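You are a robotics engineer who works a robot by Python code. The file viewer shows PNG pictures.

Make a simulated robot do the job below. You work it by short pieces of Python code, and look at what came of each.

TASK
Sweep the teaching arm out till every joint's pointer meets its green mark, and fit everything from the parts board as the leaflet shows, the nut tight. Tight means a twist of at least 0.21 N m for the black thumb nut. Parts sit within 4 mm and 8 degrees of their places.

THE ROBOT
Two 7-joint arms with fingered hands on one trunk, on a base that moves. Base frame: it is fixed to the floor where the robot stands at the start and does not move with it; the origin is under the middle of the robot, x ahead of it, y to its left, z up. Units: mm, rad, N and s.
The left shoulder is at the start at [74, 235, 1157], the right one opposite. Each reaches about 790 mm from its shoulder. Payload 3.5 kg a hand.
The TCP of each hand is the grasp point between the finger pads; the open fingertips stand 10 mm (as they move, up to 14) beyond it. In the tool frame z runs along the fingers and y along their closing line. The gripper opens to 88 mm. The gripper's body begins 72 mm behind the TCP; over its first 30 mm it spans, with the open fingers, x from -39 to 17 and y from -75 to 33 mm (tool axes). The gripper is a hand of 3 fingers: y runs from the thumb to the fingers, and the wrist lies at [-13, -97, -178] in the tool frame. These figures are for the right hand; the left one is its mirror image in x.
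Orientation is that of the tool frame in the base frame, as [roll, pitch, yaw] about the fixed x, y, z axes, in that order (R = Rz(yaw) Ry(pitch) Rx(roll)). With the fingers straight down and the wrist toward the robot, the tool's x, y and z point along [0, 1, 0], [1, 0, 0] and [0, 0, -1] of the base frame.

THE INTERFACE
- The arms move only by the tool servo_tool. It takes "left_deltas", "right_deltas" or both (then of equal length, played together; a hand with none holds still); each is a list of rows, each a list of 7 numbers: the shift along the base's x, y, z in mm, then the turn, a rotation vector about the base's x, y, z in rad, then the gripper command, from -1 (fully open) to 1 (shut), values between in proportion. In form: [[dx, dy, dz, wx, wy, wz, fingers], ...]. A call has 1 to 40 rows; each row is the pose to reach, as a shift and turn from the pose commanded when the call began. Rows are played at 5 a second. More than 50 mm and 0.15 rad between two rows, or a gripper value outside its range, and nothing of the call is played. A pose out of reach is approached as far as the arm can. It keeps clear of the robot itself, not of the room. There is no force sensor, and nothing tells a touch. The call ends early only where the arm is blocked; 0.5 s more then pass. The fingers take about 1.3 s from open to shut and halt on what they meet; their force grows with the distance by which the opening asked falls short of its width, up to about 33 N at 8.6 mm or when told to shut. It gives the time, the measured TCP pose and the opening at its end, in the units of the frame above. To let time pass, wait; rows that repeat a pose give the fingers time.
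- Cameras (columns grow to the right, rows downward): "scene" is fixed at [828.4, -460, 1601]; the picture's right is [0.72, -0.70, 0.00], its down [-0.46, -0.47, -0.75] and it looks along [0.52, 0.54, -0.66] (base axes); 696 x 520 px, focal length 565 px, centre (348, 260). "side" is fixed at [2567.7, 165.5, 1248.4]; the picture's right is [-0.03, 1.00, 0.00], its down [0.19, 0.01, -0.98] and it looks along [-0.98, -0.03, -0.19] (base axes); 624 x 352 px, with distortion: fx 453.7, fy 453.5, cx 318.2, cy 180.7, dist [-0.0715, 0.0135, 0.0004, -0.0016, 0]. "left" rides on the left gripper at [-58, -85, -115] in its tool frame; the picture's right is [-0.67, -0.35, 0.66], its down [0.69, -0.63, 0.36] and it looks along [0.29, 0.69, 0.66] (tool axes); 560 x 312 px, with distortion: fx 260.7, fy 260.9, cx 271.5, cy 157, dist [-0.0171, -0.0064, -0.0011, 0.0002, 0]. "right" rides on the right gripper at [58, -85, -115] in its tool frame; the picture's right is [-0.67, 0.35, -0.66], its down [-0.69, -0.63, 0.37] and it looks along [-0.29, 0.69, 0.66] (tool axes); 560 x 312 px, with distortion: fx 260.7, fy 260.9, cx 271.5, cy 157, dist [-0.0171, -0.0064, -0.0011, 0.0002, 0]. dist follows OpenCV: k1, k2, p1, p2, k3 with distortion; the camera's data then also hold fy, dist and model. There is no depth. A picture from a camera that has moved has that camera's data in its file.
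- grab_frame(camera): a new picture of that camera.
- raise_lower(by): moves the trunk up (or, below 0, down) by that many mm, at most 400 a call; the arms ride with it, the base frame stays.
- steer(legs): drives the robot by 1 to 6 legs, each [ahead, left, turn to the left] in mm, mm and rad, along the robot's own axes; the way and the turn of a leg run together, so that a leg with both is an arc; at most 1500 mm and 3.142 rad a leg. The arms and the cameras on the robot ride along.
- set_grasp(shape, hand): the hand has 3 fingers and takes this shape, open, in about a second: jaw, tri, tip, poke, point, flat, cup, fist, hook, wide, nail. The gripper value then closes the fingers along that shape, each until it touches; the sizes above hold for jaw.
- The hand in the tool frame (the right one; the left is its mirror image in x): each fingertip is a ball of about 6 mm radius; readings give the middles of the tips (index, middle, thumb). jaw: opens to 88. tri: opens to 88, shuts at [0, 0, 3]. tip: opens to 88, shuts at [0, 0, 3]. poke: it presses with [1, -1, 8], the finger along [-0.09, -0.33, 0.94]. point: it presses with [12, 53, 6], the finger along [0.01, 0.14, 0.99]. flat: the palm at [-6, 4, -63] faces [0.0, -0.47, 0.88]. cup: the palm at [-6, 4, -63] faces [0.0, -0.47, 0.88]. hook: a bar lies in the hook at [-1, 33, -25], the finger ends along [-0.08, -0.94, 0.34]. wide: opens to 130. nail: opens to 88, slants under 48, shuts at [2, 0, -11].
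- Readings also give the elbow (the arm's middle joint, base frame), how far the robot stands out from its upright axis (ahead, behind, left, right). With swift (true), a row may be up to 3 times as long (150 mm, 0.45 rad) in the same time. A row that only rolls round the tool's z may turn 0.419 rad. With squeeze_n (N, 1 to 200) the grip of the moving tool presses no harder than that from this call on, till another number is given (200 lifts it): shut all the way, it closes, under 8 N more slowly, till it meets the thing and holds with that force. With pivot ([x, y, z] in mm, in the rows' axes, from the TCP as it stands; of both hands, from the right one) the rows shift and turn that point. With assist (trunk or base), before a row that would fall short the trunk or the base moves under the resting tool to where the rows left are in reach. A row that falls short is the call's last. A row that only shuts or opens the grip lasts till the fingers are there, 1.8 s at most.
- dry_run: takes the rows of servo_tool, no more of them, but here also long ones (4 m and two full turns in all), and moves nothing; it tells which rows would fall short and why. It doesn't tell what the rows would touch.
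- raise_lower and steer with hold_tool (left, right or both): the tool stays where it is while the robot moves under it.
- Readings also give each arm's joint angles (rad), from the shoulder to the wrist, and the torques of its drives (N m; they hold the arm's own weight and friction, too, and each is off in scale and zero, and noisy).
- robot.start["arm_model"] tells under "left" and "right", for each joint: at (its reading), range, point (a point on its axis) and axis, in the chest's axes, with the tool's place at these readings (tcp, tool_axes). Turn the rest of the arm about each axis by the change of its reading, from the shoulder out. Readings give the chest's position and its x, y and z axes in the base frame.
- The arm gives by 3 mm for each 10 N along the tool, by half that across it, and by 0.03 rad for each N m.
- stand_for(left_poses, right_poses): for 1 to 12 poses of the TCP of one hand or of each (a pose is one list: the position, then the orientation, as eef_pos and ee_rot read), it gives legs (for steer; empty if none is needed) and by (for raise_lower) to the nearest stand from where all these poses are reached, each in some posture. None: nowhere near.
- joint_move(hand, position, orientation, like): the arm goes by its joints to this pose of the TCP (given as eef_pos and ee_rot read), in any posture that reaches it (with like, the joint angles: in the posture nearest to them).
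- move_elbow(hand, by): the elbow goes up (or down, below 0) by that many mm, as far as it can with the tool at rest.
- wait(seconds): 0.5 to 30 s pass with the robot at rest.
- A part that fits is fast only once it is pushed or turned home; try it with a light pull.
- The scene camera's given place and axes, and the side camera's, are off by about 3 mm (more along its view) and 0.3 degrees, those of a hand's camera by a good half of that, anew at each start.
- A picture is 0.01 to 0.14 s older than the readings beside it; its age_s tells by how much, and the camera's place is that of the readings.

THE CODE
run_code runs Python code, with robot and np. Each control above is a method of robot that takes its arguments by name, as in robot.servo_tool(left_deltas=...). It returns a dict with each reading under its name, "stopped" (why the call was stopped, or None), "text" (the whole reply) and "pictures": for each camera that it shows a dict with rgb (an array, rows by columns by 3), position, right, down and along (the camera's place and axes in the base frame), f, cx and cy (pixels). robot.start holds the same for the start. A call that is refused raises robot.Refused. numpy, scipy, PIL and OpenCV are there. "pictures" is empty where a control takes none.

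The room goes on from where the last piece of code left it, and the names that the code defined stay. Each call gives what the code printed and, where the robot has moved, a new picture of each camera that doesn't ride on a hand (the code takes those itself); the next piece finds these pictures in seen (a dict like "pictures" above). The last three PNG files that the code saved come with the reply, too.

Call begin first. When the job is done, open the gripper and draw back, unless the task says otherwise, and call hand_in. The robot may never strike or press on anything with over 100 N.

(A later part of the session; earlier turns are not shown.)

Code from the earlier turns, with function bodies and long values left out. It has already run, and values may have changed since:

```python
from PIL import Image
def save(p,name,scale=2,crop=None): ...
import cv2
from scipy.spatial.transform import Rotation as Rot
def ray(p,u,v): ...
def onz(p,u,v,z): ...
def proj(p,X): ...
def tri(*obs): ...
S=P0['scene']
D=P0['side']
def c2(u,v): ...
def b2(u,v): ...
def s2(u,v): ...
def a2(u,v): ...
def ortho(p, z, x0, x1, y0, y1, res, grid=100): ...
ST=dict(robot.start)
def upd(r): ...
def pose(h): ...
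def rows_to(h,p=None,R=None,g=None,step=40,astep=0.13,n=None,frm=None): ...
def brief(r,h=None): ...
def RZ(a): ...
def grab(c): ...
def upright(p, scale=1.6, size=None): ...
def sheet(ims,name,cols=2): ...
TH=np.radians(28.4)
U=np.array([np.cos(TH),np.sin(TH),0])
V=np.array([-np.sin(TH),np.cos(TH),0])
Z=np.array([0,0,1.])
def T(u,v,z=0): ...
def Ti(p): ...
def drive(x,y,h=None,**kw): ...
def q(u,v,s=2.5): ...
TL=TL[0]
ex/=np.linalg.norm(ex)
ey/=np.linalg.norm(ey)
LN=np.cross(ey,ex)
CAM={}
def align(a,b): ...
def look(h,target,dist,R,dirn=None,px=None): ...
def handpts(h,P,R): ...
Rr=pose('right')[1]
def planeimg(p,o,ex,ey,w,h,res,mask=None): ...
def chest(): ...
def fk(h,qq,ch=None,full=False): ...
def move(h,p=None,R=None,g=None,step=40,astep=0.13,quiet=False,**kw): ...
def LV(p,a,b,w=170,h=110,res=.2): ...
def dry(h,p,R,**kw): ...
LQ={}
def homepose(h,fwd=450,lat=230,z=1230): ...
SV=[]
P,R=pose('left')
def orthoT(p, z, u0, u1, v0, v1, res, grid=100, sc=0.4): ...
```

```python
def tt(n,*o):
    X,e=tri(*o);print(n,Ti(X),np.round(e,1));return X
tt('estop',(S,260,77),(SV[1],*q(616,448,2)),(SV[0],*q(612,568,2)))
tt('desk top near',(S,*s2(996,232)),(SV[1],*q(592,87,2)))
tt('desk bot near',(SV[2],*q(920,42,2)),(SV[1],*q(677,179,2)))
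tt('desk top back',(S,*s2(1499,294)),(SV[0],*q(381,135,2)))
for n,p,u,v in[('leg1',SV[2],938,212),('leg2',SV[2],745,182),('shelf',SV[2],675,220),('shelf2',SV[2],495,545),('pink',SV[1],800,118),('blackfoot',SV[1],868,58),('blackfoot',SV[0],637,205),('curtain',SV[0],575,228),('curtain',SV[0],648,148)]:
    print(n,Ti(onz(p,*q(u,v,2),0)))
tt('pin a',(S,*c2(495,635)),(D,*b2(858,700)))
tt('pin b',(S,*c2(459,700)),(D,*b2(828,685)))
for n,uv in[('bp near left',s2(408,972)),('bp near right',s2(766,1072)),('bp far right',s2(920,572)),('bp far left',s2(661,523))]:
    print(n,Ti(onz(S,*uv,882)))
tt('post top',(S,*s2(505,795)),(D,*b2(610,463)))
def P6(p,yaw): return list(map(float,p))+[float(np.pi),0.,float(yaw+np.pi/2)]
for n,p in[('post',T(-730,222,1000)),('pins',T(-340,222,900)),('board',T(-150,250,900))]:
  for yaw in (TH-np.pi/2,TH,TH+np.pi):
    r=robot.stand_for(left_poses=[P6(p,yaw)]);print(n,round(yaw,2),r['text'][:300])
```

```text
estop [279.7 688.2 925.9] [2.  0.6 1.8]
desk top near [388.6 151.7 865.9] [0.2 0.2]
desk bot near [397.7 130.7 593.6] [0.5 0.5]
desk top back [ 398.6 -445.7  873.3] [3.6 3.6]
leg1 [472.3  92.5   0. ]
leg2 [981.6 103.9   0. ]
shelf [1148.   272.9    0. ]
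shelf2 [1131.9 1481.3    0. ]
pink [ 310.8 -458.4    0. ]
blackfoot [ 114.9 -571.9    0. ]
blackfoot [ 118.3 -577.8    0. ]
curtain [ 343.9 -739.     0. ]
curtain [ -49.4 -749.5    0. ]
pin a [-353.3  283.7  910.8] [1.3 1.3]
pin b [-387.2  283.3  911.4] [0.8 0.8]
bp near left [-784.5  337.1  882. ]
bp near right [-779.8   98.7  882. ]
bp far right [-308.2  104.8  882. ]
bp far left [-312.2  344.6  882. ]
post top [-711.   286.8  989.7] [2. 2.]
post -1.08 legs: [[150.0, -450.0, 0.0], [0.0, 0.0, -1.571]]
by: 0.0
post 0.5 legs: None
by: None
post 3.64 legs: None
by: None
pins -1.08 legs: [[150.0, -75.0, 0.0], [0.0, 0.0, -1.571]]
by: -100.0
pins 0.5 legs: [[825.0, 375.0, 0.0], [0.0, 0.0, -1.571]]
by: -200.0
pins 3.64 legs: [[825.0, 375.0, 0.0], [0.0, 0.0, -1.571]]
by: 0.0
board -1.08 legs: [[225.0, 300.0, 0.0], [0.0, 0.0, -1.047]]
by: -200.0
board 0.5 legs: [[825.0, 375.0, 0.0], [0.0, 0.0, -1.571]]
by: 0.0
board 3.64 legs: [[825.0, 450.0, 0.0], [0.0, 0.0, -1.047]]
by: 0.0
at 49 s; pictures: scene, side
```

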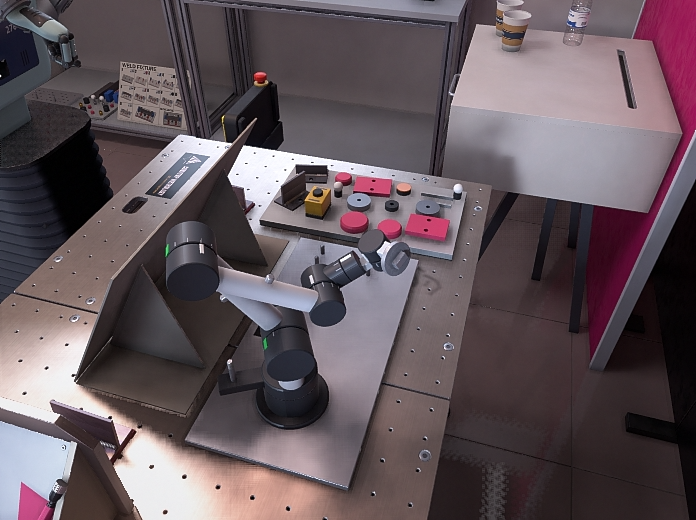

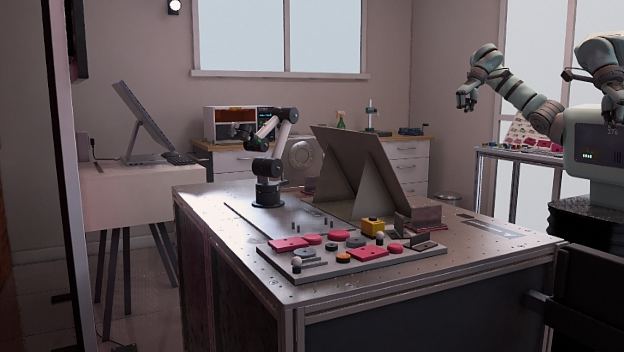

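```python
move('left',*homepose('left',480,220,1200))
HF=TH+np.pi
r=drive(*T(100,1330)[:2],HF)
r=drive(*T(720,1330)[:2])
r=drive(*T(720,520)[:2],HF)
print(r['text'])
```

```text
t=51.6 stopped=None | left [1534.9, 785.7, 1199.2] [3.139, -0.002, 0.497] w=0.0
base [1268.5, 1300.0, -2.641] T [ 101.7 1330.8    0. ] None t 57.1
base [1810.4, 1595.4, -2.645] T [ 718.9 1332.9    0. ] None t 61.0
base [2199.8, 871.2, -2.65] T [717.  510.7   0. ] None t 65.5
time: 65.5
left_eef_pos: [1878.2, 454.2, 1199.6]
left_ee_rot: [-3.141, -0.001, -1.076]
left_grip_width: 0.0
left_shape: fist
left_fingertips: [[-4.8, -5.2, -47.9], [7.7, -5.8, -47.9], [-15.6, 14.6, -16.4]]
left_joint angles: [2.136, 1.447, -1.389, 1.972, 2.122, -1.7, 1.539]
left_joint torques: [8.02, 1.12, 6.08, -2.81, -0.31, 0.0, 0.13]
left_elbow: [2224.5, 369.6, 1311.6]
right_eef_pos: [1673.0, 845.8, 1189.0]
right_ee_rot: [3.139, -0.001, -1.09]
right_grip_width: 0.0
right_shape: fist
right_fingertips: [[5.1, -5.1, -47.6], [-7.3, -5.9, -47.8], [16.1, 14.6, -16.4]]
right_joint angles: [2.634, 1.429, -2.046, 2.004, -1.817, 1.363, -2.501]
right_joint torques: [8.35, -4.38, 5.38, -2.42, -0.13, -0.4, 0.04]
right_elbow: [1831.5, 1178.3, 1362.4]
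trunk travel left (down, up): [-225.0, 230.0]
robot x, y, heading: [2199.8, 871.2, -2.65]
stands out: [517.0, 243.0, 526.0, 519.0]
chest position: [2185.2, 868.8, 1147.2]
chest axes: [[-0.8714, -0.4694, -0.1426], [0.4741, -0.8805, 0.001], [-0.126, -0.0668, 0.9898]]
at 66 s; pictures: scene, side
```

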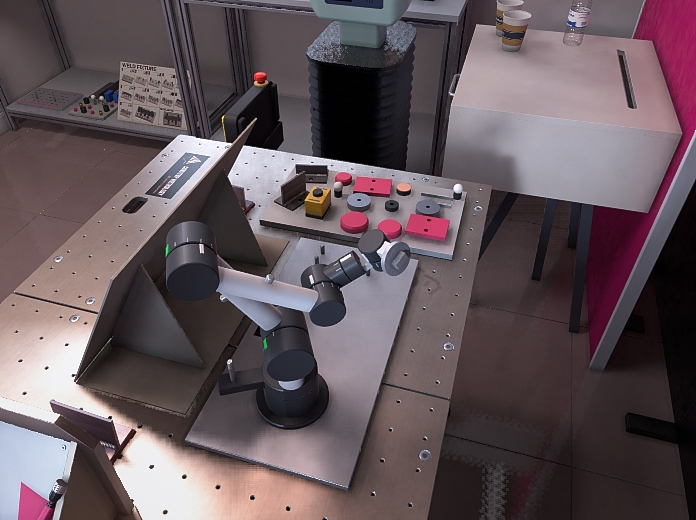

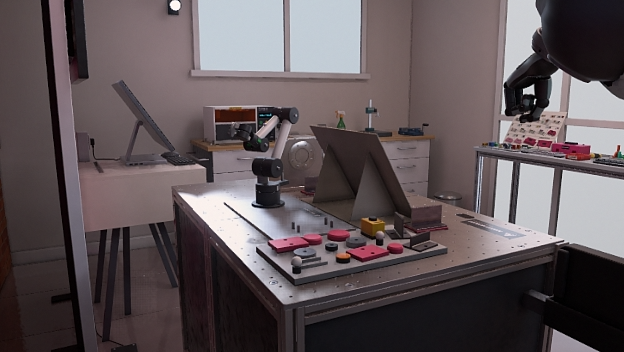

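```python
P,R=pose('left')
Rn=RZ(-1.7)@R
Rn=Rn@Rot.from_rotvec([0.35,0,0]).as_matrix()
print(np.round(Rn@CAM['left']['along'],2).tolist(), dry('left',P,Rn))
Rn2=RZ(-1.7)@R@Rot.from_rotvec([-0.35,0,0]).as_matrix()
print(np.round(Rn2@CAM['left']['along'],2).tolist(), dry('left',P,Rn2))
Rn=Rn if (Rn@CAM['left']['along'])[2]<(Rn2@CAM['left']['along'])[2] else Rn2
move('left',P,Rn);p=grab('left');upright(p,1.8).save('a.png')
Image.fromarray(orthoT(p,0,0,1200,0,1200,1.5)).save('b.png');PB=p
```

```text
[-0.42, 0.29, -0.86] left hand would fall short: row 14 (row 14: joint 5 at its end (1 is at the shoulder); short by 1.0 mm and 0.122 rad; another posture of the arm reaches the last pose; with assist the robot looks for a place from which the rows are in reach)
[-0.58, 0.72, -0.38] left hand would fall short: row 14 (row 14: joint 5 at its end (1 is at the shoulder); short by 1.0 mm and 0.105 rad; another posture of the arm reaches the last pose; with assist the robot looks for a place from which the rows are in reach)
t=68.7 stopped=None | left [1879.2, 454.1, 1199.1] [-2.815, -0.021, -2.658] w=0.0
!! left hand out of reach, approached as far as the arm can: row 14 (row 14: joint 5 at its end (1 is at the shoulder); short by 1.0 mm and 0.122 rad)
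at 69 s; pictures: scene, side, a.png, b.png
```

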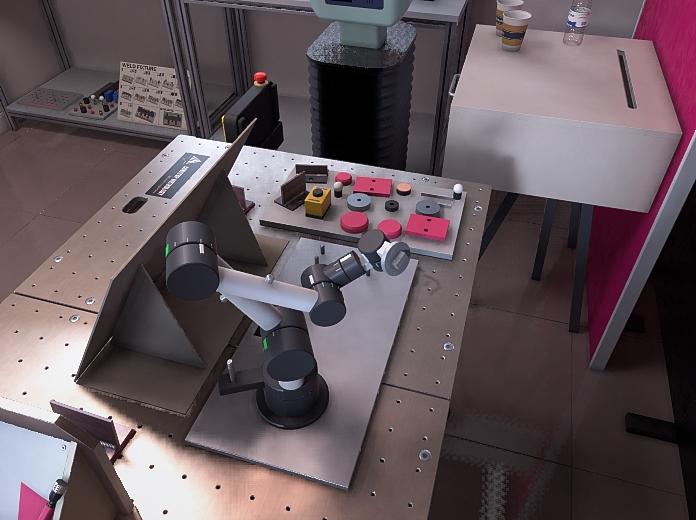

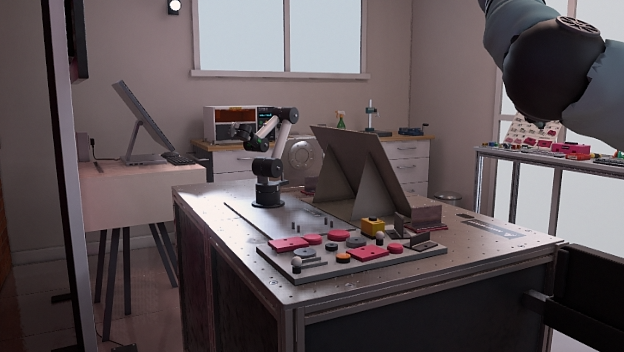

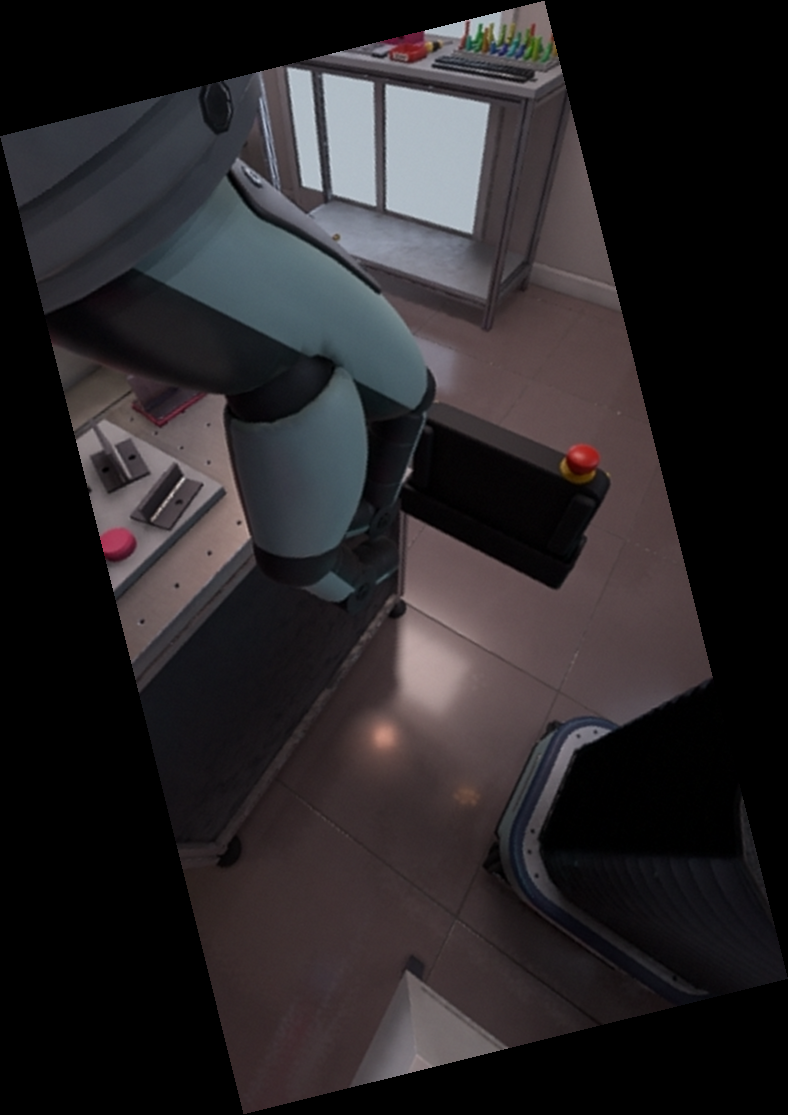

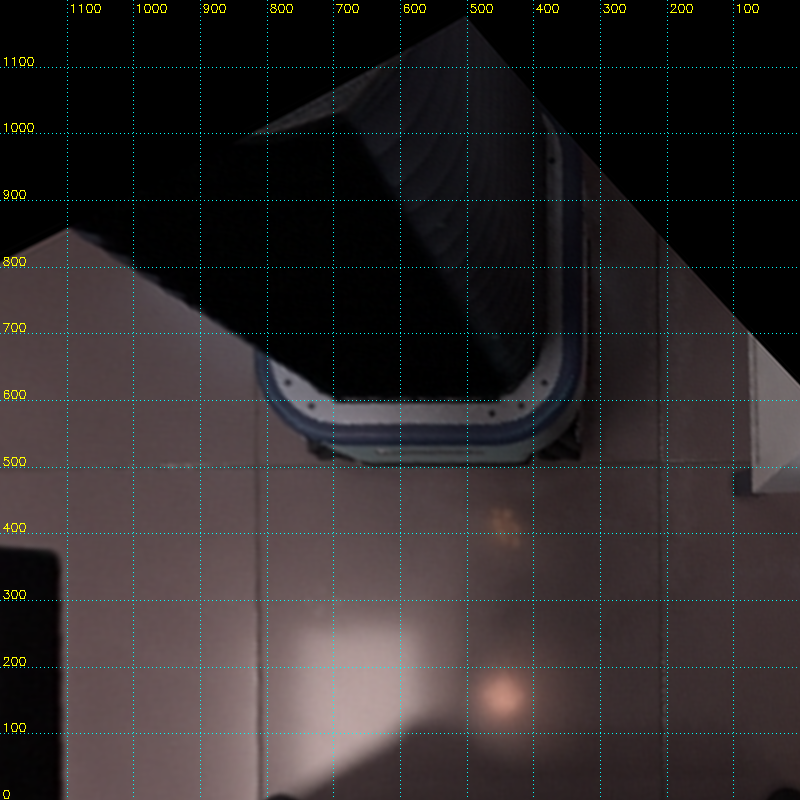

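```python
move('left',*homepose('left',450,220,1230))
move('right',*homepose('right',400,260,1230))
r=drive(*T(700,415)[:2],HF)
r=drive(*T(400,412)[:2],HF)
r=drive(*T(290,410)[:2],HF)
print(r['text'])
sheet([upright(grab('left'),1.3),upright(grab('right'),1.3)],'a.png')
```

```text
t=71.7 stopped=None | left [1905.9, 463.2, 1229.6] [3.14, 0.0, -1.078] w=0.0
t=73.2 stopped=None | right [1726.4, 911.7, 1228.8] [3.138, 0.001, -1.08] w=0.0
base [2228.5, 780.9, -2.641] T [699.3 417.6   0. ] None t 75.3
base [1968.9, 635.4, -2.642] T [401.7 413.1   0. ] None t 78.1
base [1871.2, 576.0, -2.648] T [287.5 407.3   0. ] None t 80.2
time: 80.2
left_eef_pos: [1579.3, 170.5, 1228.1]
left_ee_rot: [-3.141, 0.001, -1.083]
left_grip_width: 0.0
left_shape: fist
left_fingertips: [[-4.8, -5.2, -47.9], [7.7, -5.8, -47.9], [-15.6, 14.6, -16.4]]
left_joint angles: [2.145, 1.482, -1.274, 1.988, 2.253, -1.848, 1.593]
left_joint torques: [7.22, -0.58, 5.52, -3.6, -0.4, 0.1, 0.07]
left_elbow: [1909.0, 72.7, 1310.6]
right_eef_pos: [1399.3, 617.7, 1229.1]
right_ee_rot: [-3.141, 0.002, -1.083]
right_grip_width: 0.0
right_shape: fist
right_fingertips: [[5.1, -5.1, -47.6], [-7.3, -5.9, -47.8], [16.1, 14.6, -16.4]]
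right_joint angles: [2.69, 1.681, -1.838, 2.149, -1.876, 1.716, -2.7]
right_joint torques: [5.4, -6.47, 4.51, -2.35, -0.12, -0.51, 0.04]
right_elbow: [1530.5, 947.1, 1323.9]
trunk travel left (down, up): [-224.0, 230.0]
robot x, y, heading: [1871.2, 576.0, -2.648]
stands out: [488.0, 257.0, 530.0, 558.0]
chest position: [1859.0, 573.9, 1147.7]
chest axes: [[-0.8723, -0.4678, -0.142], [0.4726, -0.8813, 0.0002], [-0.1253, -0.0669, 0.9899]]
at 80 s; pictures: scene, side, a.png
```

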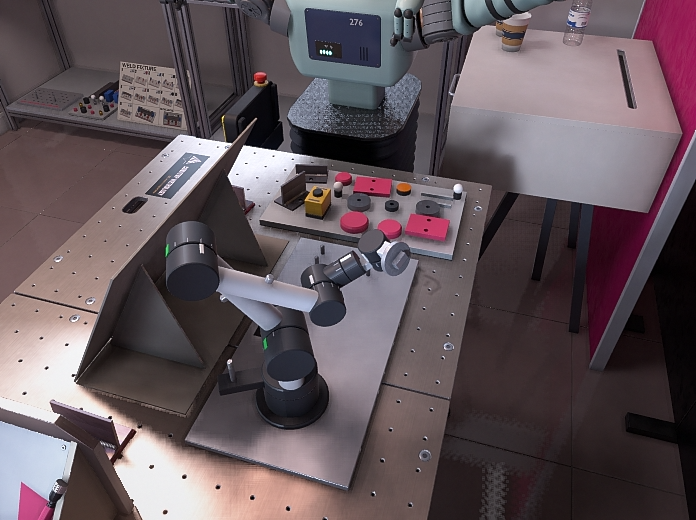

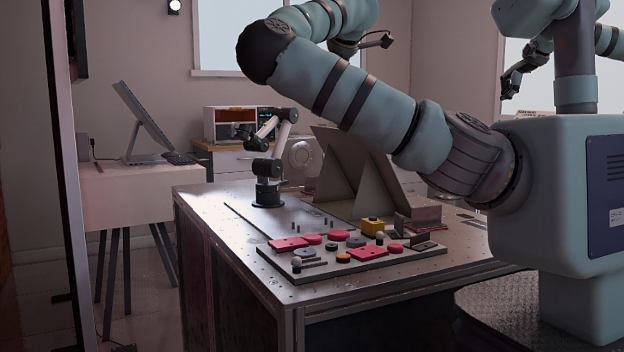

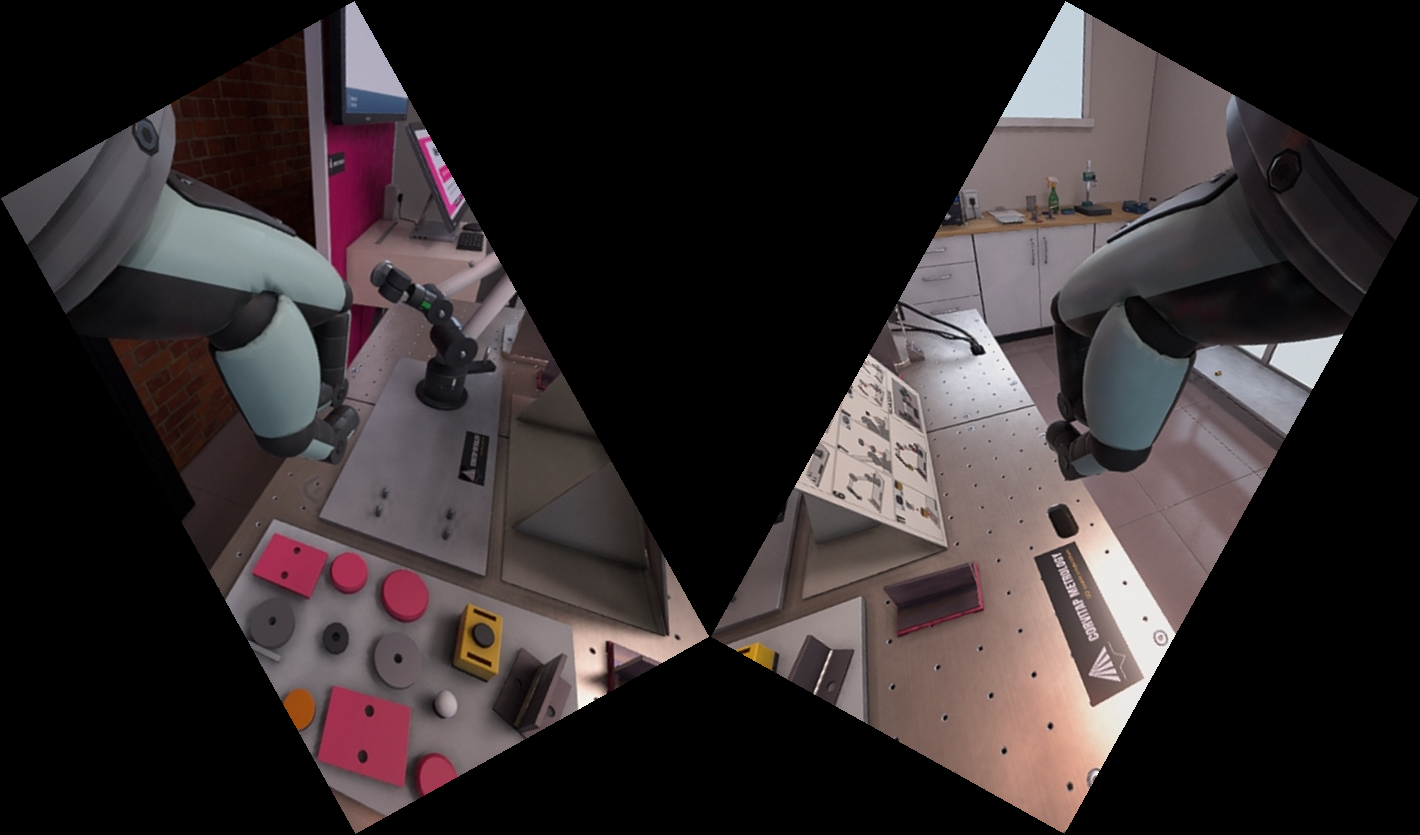

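```python
def RD(yaw=0,pitch=0,roll=0,hd=None):
    # fingers down, tool y along heading+yaw; pitch>0 tilts fingers toward tool +y; roll>0 tilts fingers toward tool +x
    hd=HF if hd is None else hd
    R=RZ(hd+yaw)@np.array([[0,1,0],[1,0,0],[0,0,-1.]]).T
    return R@Rot.from_rotvec([-pitch,0,0]).as_matrix()@Rot.from_rotvec([0,roll,0]).as_matrix()
SN=[]
def snap(h):
    p=grab(h);p['P'],p['R']=pose(h);p['h']=h;p['id']=len(SN);SN.append(p);return p
def camtool(p):
    return p['R'].T@(p['position']-p['P'])
ids=[]
for tgt,d,yaw,pit in[((-150,130),260,0,-.3),((-150,250),260,0,-.3),((-150,360),260,0,-.3),((-150,360),260,-.8,-.1),((-150,200),260,-.8,-.1),((-150,130),260,.6,0),((-360,220),260,.5,0),((-360,220),260,0,-.2),((-360,200),260,-.5,0)]:
    R=RD(yaw,pit);P,R=look('left',T(*tgt,895),d,R)
    t=dry('left',P,R)
    if 'every' not in t: print(tgt,t);continue
    move('left',P,R);p=snap('left');ids.append(p['id']);print(p['id'],Ti(P),camtool(p))
sheet([SN[i]['rgb'] for i in ids],'a.png',3)
```

```text
t=82.2 stopped=None | left [1673.5, 69.1, 1010.4] [-2.845, -0.001, -1.076] w=0.0
0 [-125.9   55.8 1008.4] [ -58.5  -86.2 -114.8]
t=83.5 stopped=None | left [1619.3, 176.6, 1009.0] [-2.833, -0.007, -1.075] w=0.0
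1 [-125.9  175.8 1008.4] [ -57.2  -84.1 -116.2]
t=84.6 stopped=None | left [1564.7, 271.8, 1007.9] [-2.847, 0.001, -1.078] w=0.0
2 [-125.9  285.8 1008.4] [ -58.   -84.7 -117.1]
t=86.5 stopped=None | left [1529.9, 242.2, 1000.3] [-3.043, 0.005, -1.867] w=0.0
3 [-171.   275.2 1001.3] [ -58.4  -85.  -114.8]
t=88.6 stopped=None | left [1607.2, 100.9, 1001.0] [-3.041, 0.003, -1.876] w=0.0
4 [-171.   115.2 1001.3] [ -58.2  -85.6 -115.2]
(-150, 130) left hand would fall short: row 9, 10, 11 (row 9: joint 4 at its end (1 is at the shoulder); short by 10.0 mm and 0.122 rad; the last pose is in reach with the trunk moved by 50.0 mm; with assist the robot looks for a place from which the rows are in reach)
t=91.3 stopped=None | left [1484.6, 110.8, 996.2] [3.138, -0.004, -0.575] w=0.0
5 [-274.8  182.   996.2] [ -58.9  -83.7 -117.3]
t=92.8 stopped=None | left [1455.3, 54.0, 1004.8] [-2.933, 0.005, -1.08] w=0.0
6 [-324.7  145.8 1005.4] [ -59.   -86.2 -115.8]
t=94.2 stopped=None | left [1457.0, 10.8, 997.5] [3.133, 0.002, -1.576] w=0.0
7 [-345.9  107.8  996.2] [ -58.6  -84.5 -114.9]
at 94 s; pictures: scene, side, a.png
```

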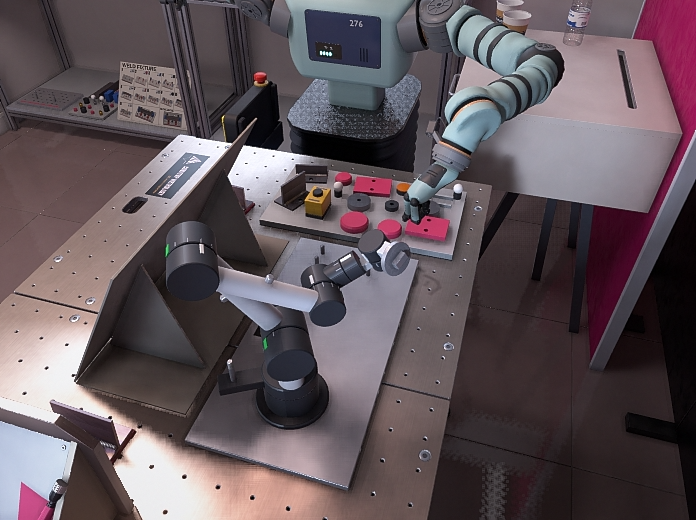

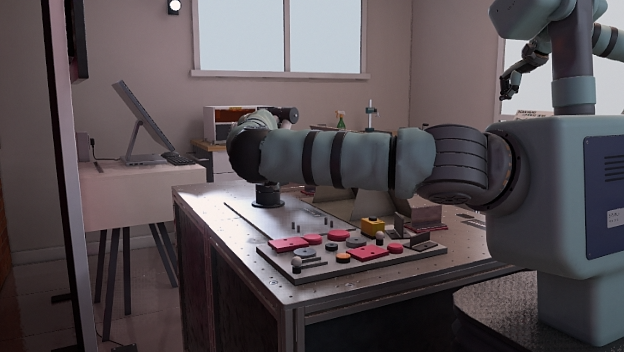

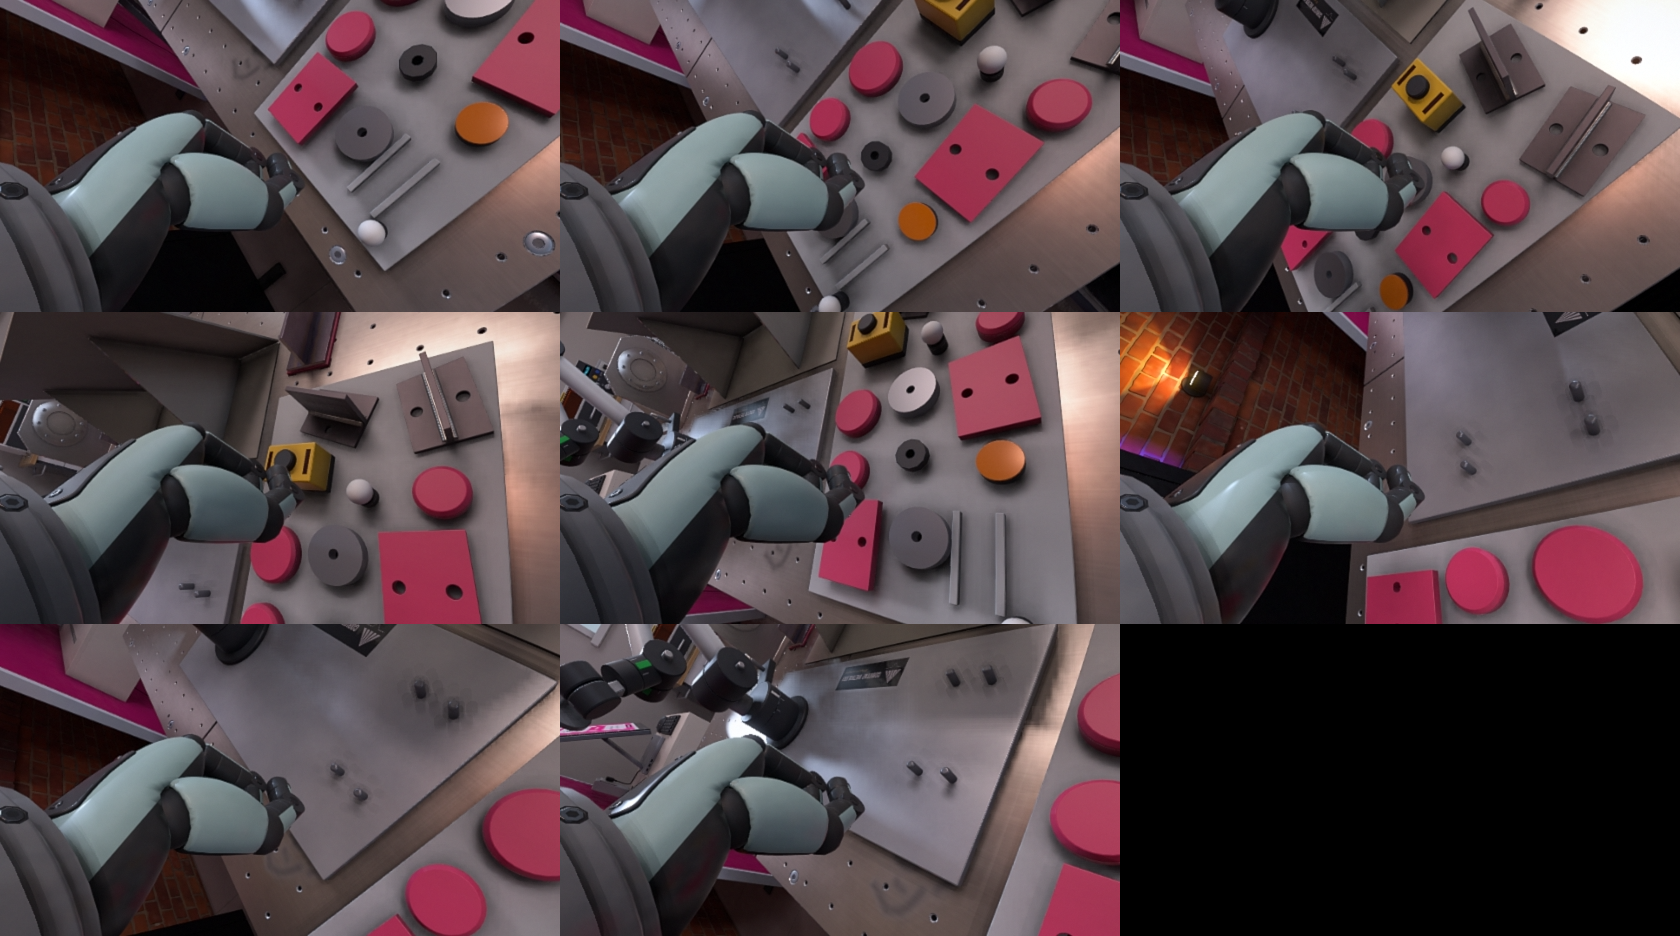

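```python
ims=[orthoT(SN[i],902,-290,-10,30,460,.55,50) for i in(0,1,2,4)]
sheet(ims,'a.png',2)
save(SN[3],'b.png',4,(250,0,520,312))
save(SN[2],'c.png',5,(260,0,560,220))
```

```text
at 94 s; pictures: a.png, b.png, c.png
```

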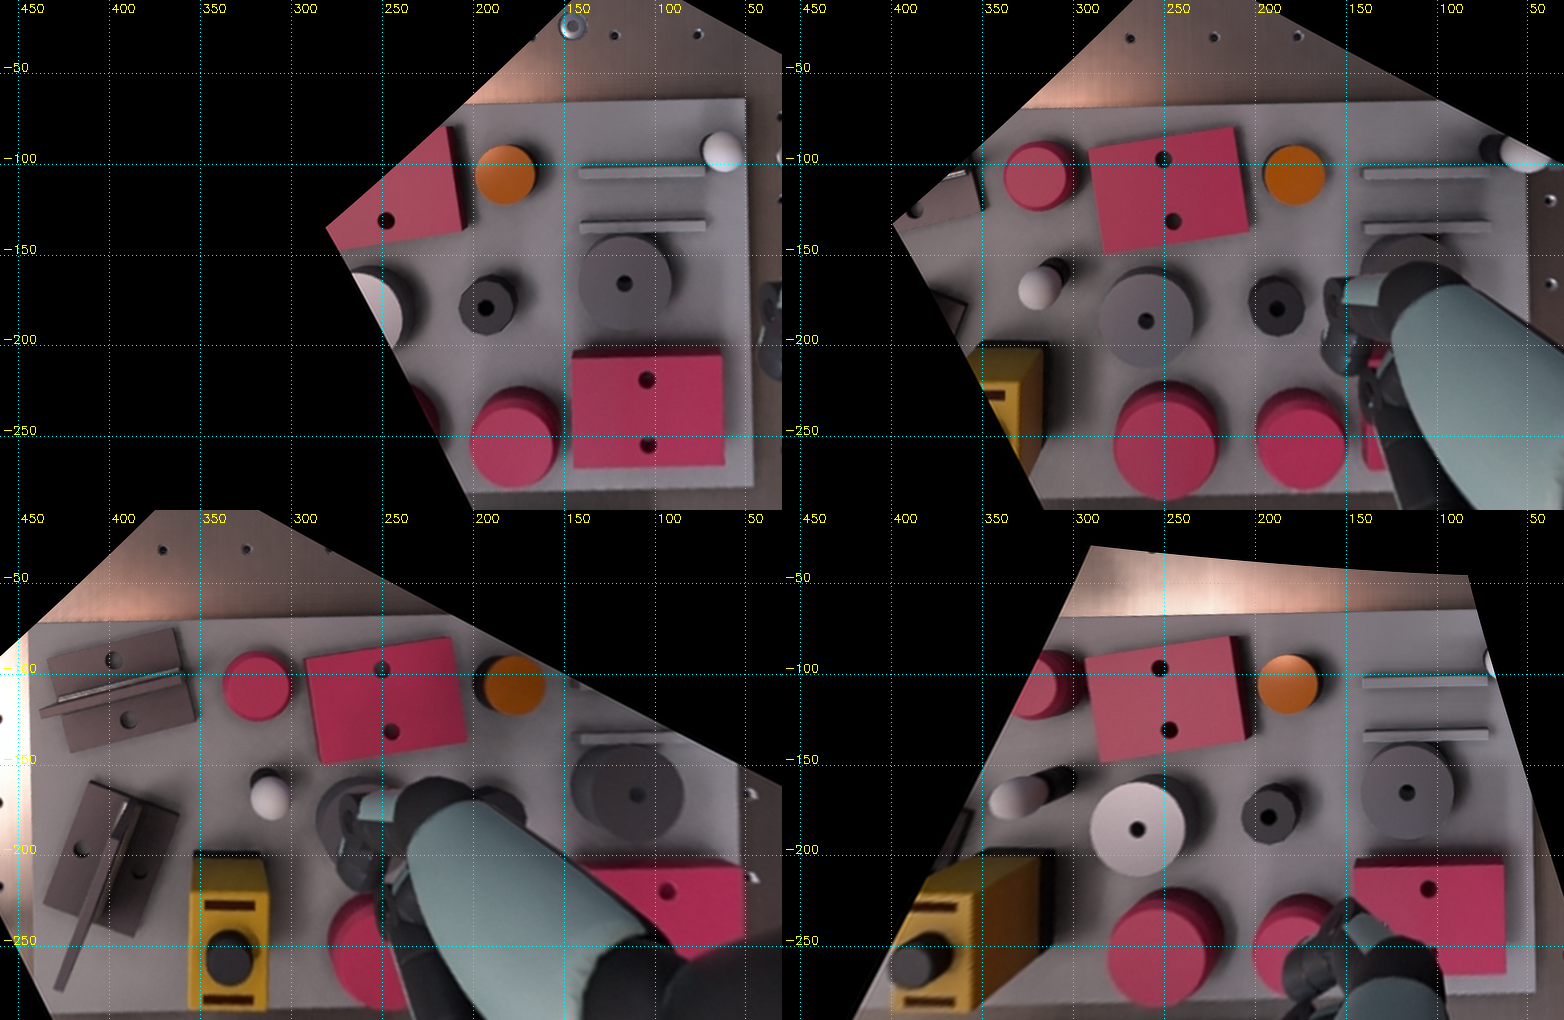

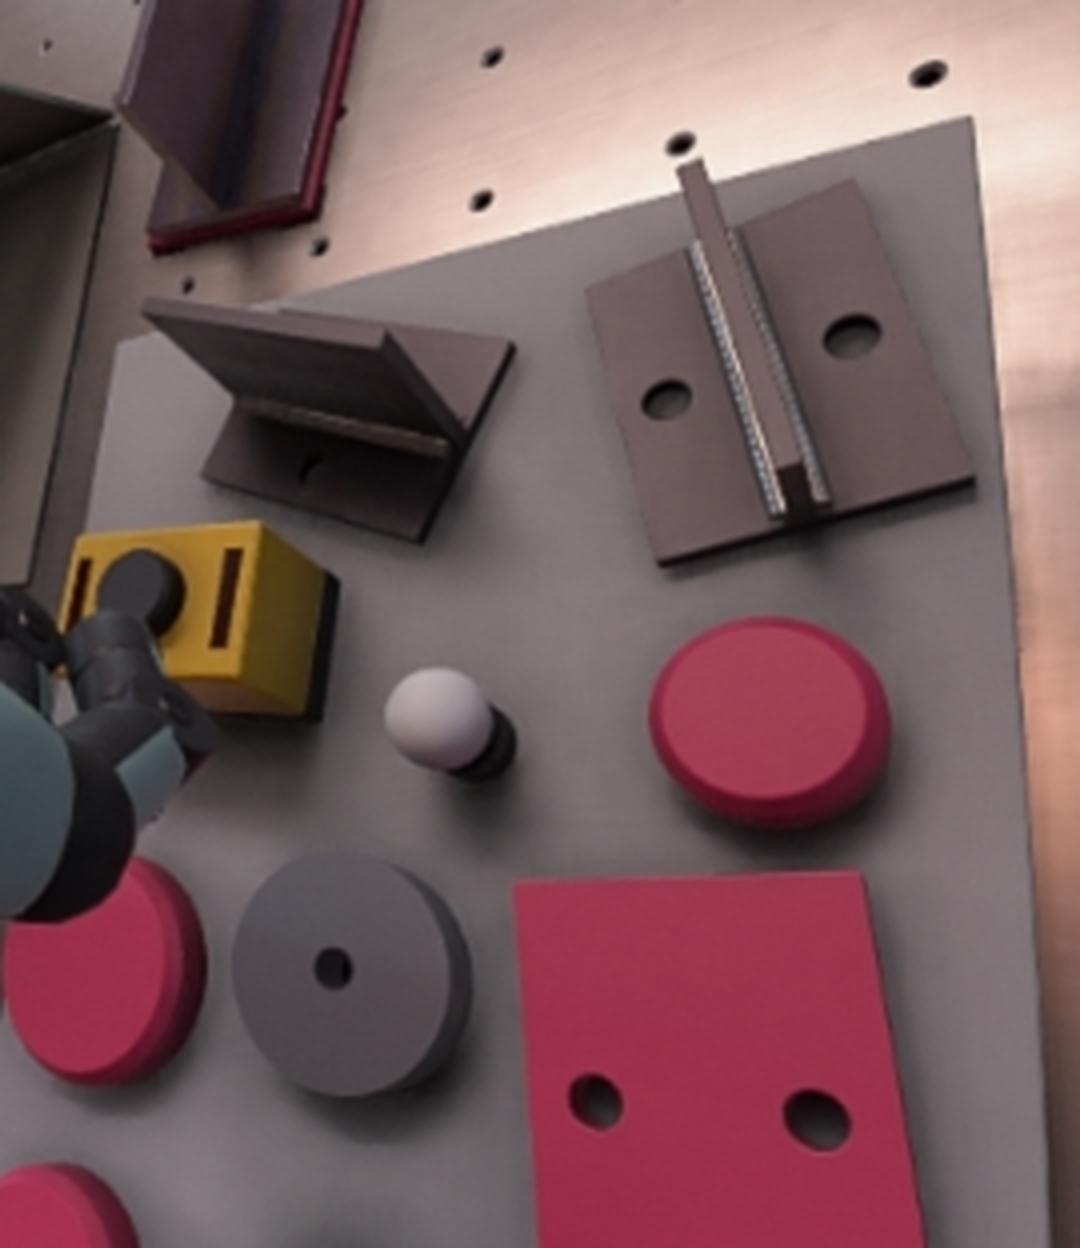

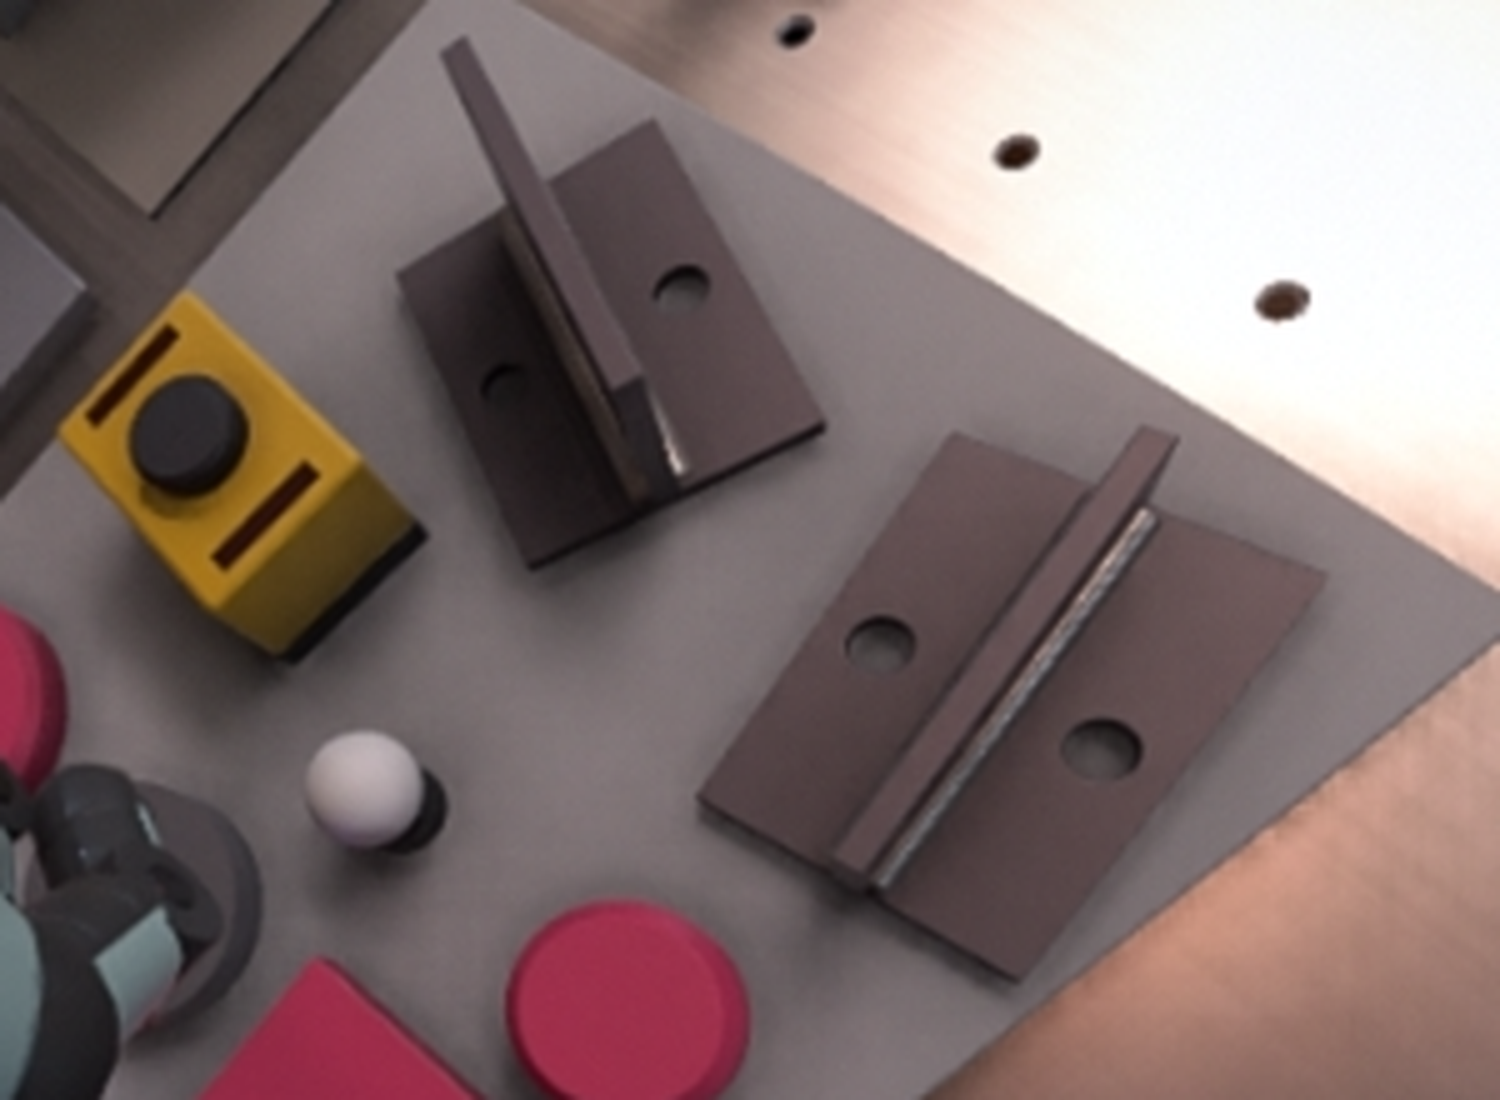

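```python
move('left',T(-200,150,1100),RD(0,0))
cal={'left':[],'right':[]}
for tgt,d,yaw,pit,rl in[((-150,640),280,0,0,0),((-150,640),230,.5,-.2,0),((-120,620),300,1.0,0,0),((-200,660),260,-.3,-.2,.2),((-150,680),300,.3,.25,-.2),((-120,650),330,.6,-.3,.2),((-150,640),220,0,-.3,-.2)]:
    R=RD(yaw,pit,rl);P,R=look('right',T(*tgt,874),d,R,px=(140,140))
    if P[2]<960: print('low',P);P[2]=960
    t=dry('right',P,R)
    if 'every' not in t: print(tgt,t);continue
    move('right',P,R,quiet=True);p=snap('right');cal['right'].append(p['id']);print(p['id'],Ti(P),camtool(p))
move('right',*homepose('right',330,380,1230))
for tgt,d,yaw,pit,rl in[((-130,560),330,-.7,0,0),((-150,600),300,-1.1,-.2,0),((-120,600),320,-.4,0,.2),((-150,620),280,-.8,.2,-.2),((-120,560),330,-.2,-.2,0)]:
    R=RD(yaw,pit,rl);P,R=look('left',T(*tgt,874),d,R,px=(410,140))
    if P[2]<1000: print('low',P);P[2]=1000
    t=dry('left',P,R)
    if 'every' not in t: print(tgt,t);continue
    move('left',P,R,quiet=True);p=snap('left');cal['left'].append(p['id']);print(p['id'],Ti(P),camtool(p))
sheet([SN[i]['rgb'] for i in cal['right']+cal['left']],'a.png',3)
Image.fromarray(orthoT(SN[cal['right'][0]],874,-350,0,450,820,.5,50)).save('b.png')
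```

```text
t=95.7 stopped=None | left [1565.3, 118.6, 1099.4] [-3.141, -0.007, -1.069] w=0.0
8 [-95.4 722.6 999.4] [  58.1  -85.7 -116. ]
(-150, 640) right hand would fall short: row 5 (row 5: joint 7 at its end (1 is at the shoulder); short by 5.0 mm and 0.035 rad; another posture of the arm reaches the last pose; with assist the robot looks for a place from which the rows are in reach)
(-120, 620) right hand would fall short: row 5, 6, 7, 8 (row 5: joint 7 at its end (1 is at the shoulder); short by 9.0 mm and 0.157 rad; another posture of the arm reaches the last pose; with assist the robot looks for a place from which the rows are in reach)
9 [-145.6  748.5  971. ] [  57.5  -83.9 -115.8]
(-150, 680) right hand would fall short: row 7 (row 7: joint 4 at its end (1 is at the shoulder); short by 10.0 mm and 0.105 rad; the last pose is in reach with the trunk moved by 50.0 mm; with assist the robot looks for a place from which the rows are in reach)
(-120, 650) right hand would fall short: row 5, 6, 7 (row 5: joint 7 at its end (1 is at the shoulder); short by 11.0 mm and 0.157 rad; another posture of the arm reaches the last pose; with assist the robot looks for a place from which the rows are in reach)
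10 [-152.4  700.9  964.9] [  57.4  -83.7 -117.1]
t=103.7 stopped=None | right [1389.8, 730.2, 1180.9] [-3.085, 0.042, -1.072] w=0.0
!! right hand out of reach, approached as far as the arm can: row 7 (row 7: joint 7 at its end (1 is at the shoulder); short by 20.0 mm and 0.017 rad)
11 [-132.4  440.9 1044.4] [ -58.7  -84.2 -116.2]
12 [-216.   532.2 1027.4] [ -57.8  -84.5 -115.3]
13 [ -78.   519.6 1050.6] [ -59.3  -83.2 -114.8]
low [1419.5  427.9  968.8]
14 [-180.3  491.8 1000. ] [ -56.5  -83.8 -116. ]
15 [ -99.7  461.4 1055.8] [ -59.7  -84.7 -115.5]
at 113 s; pictures: scene, side, a.png, b.png
```

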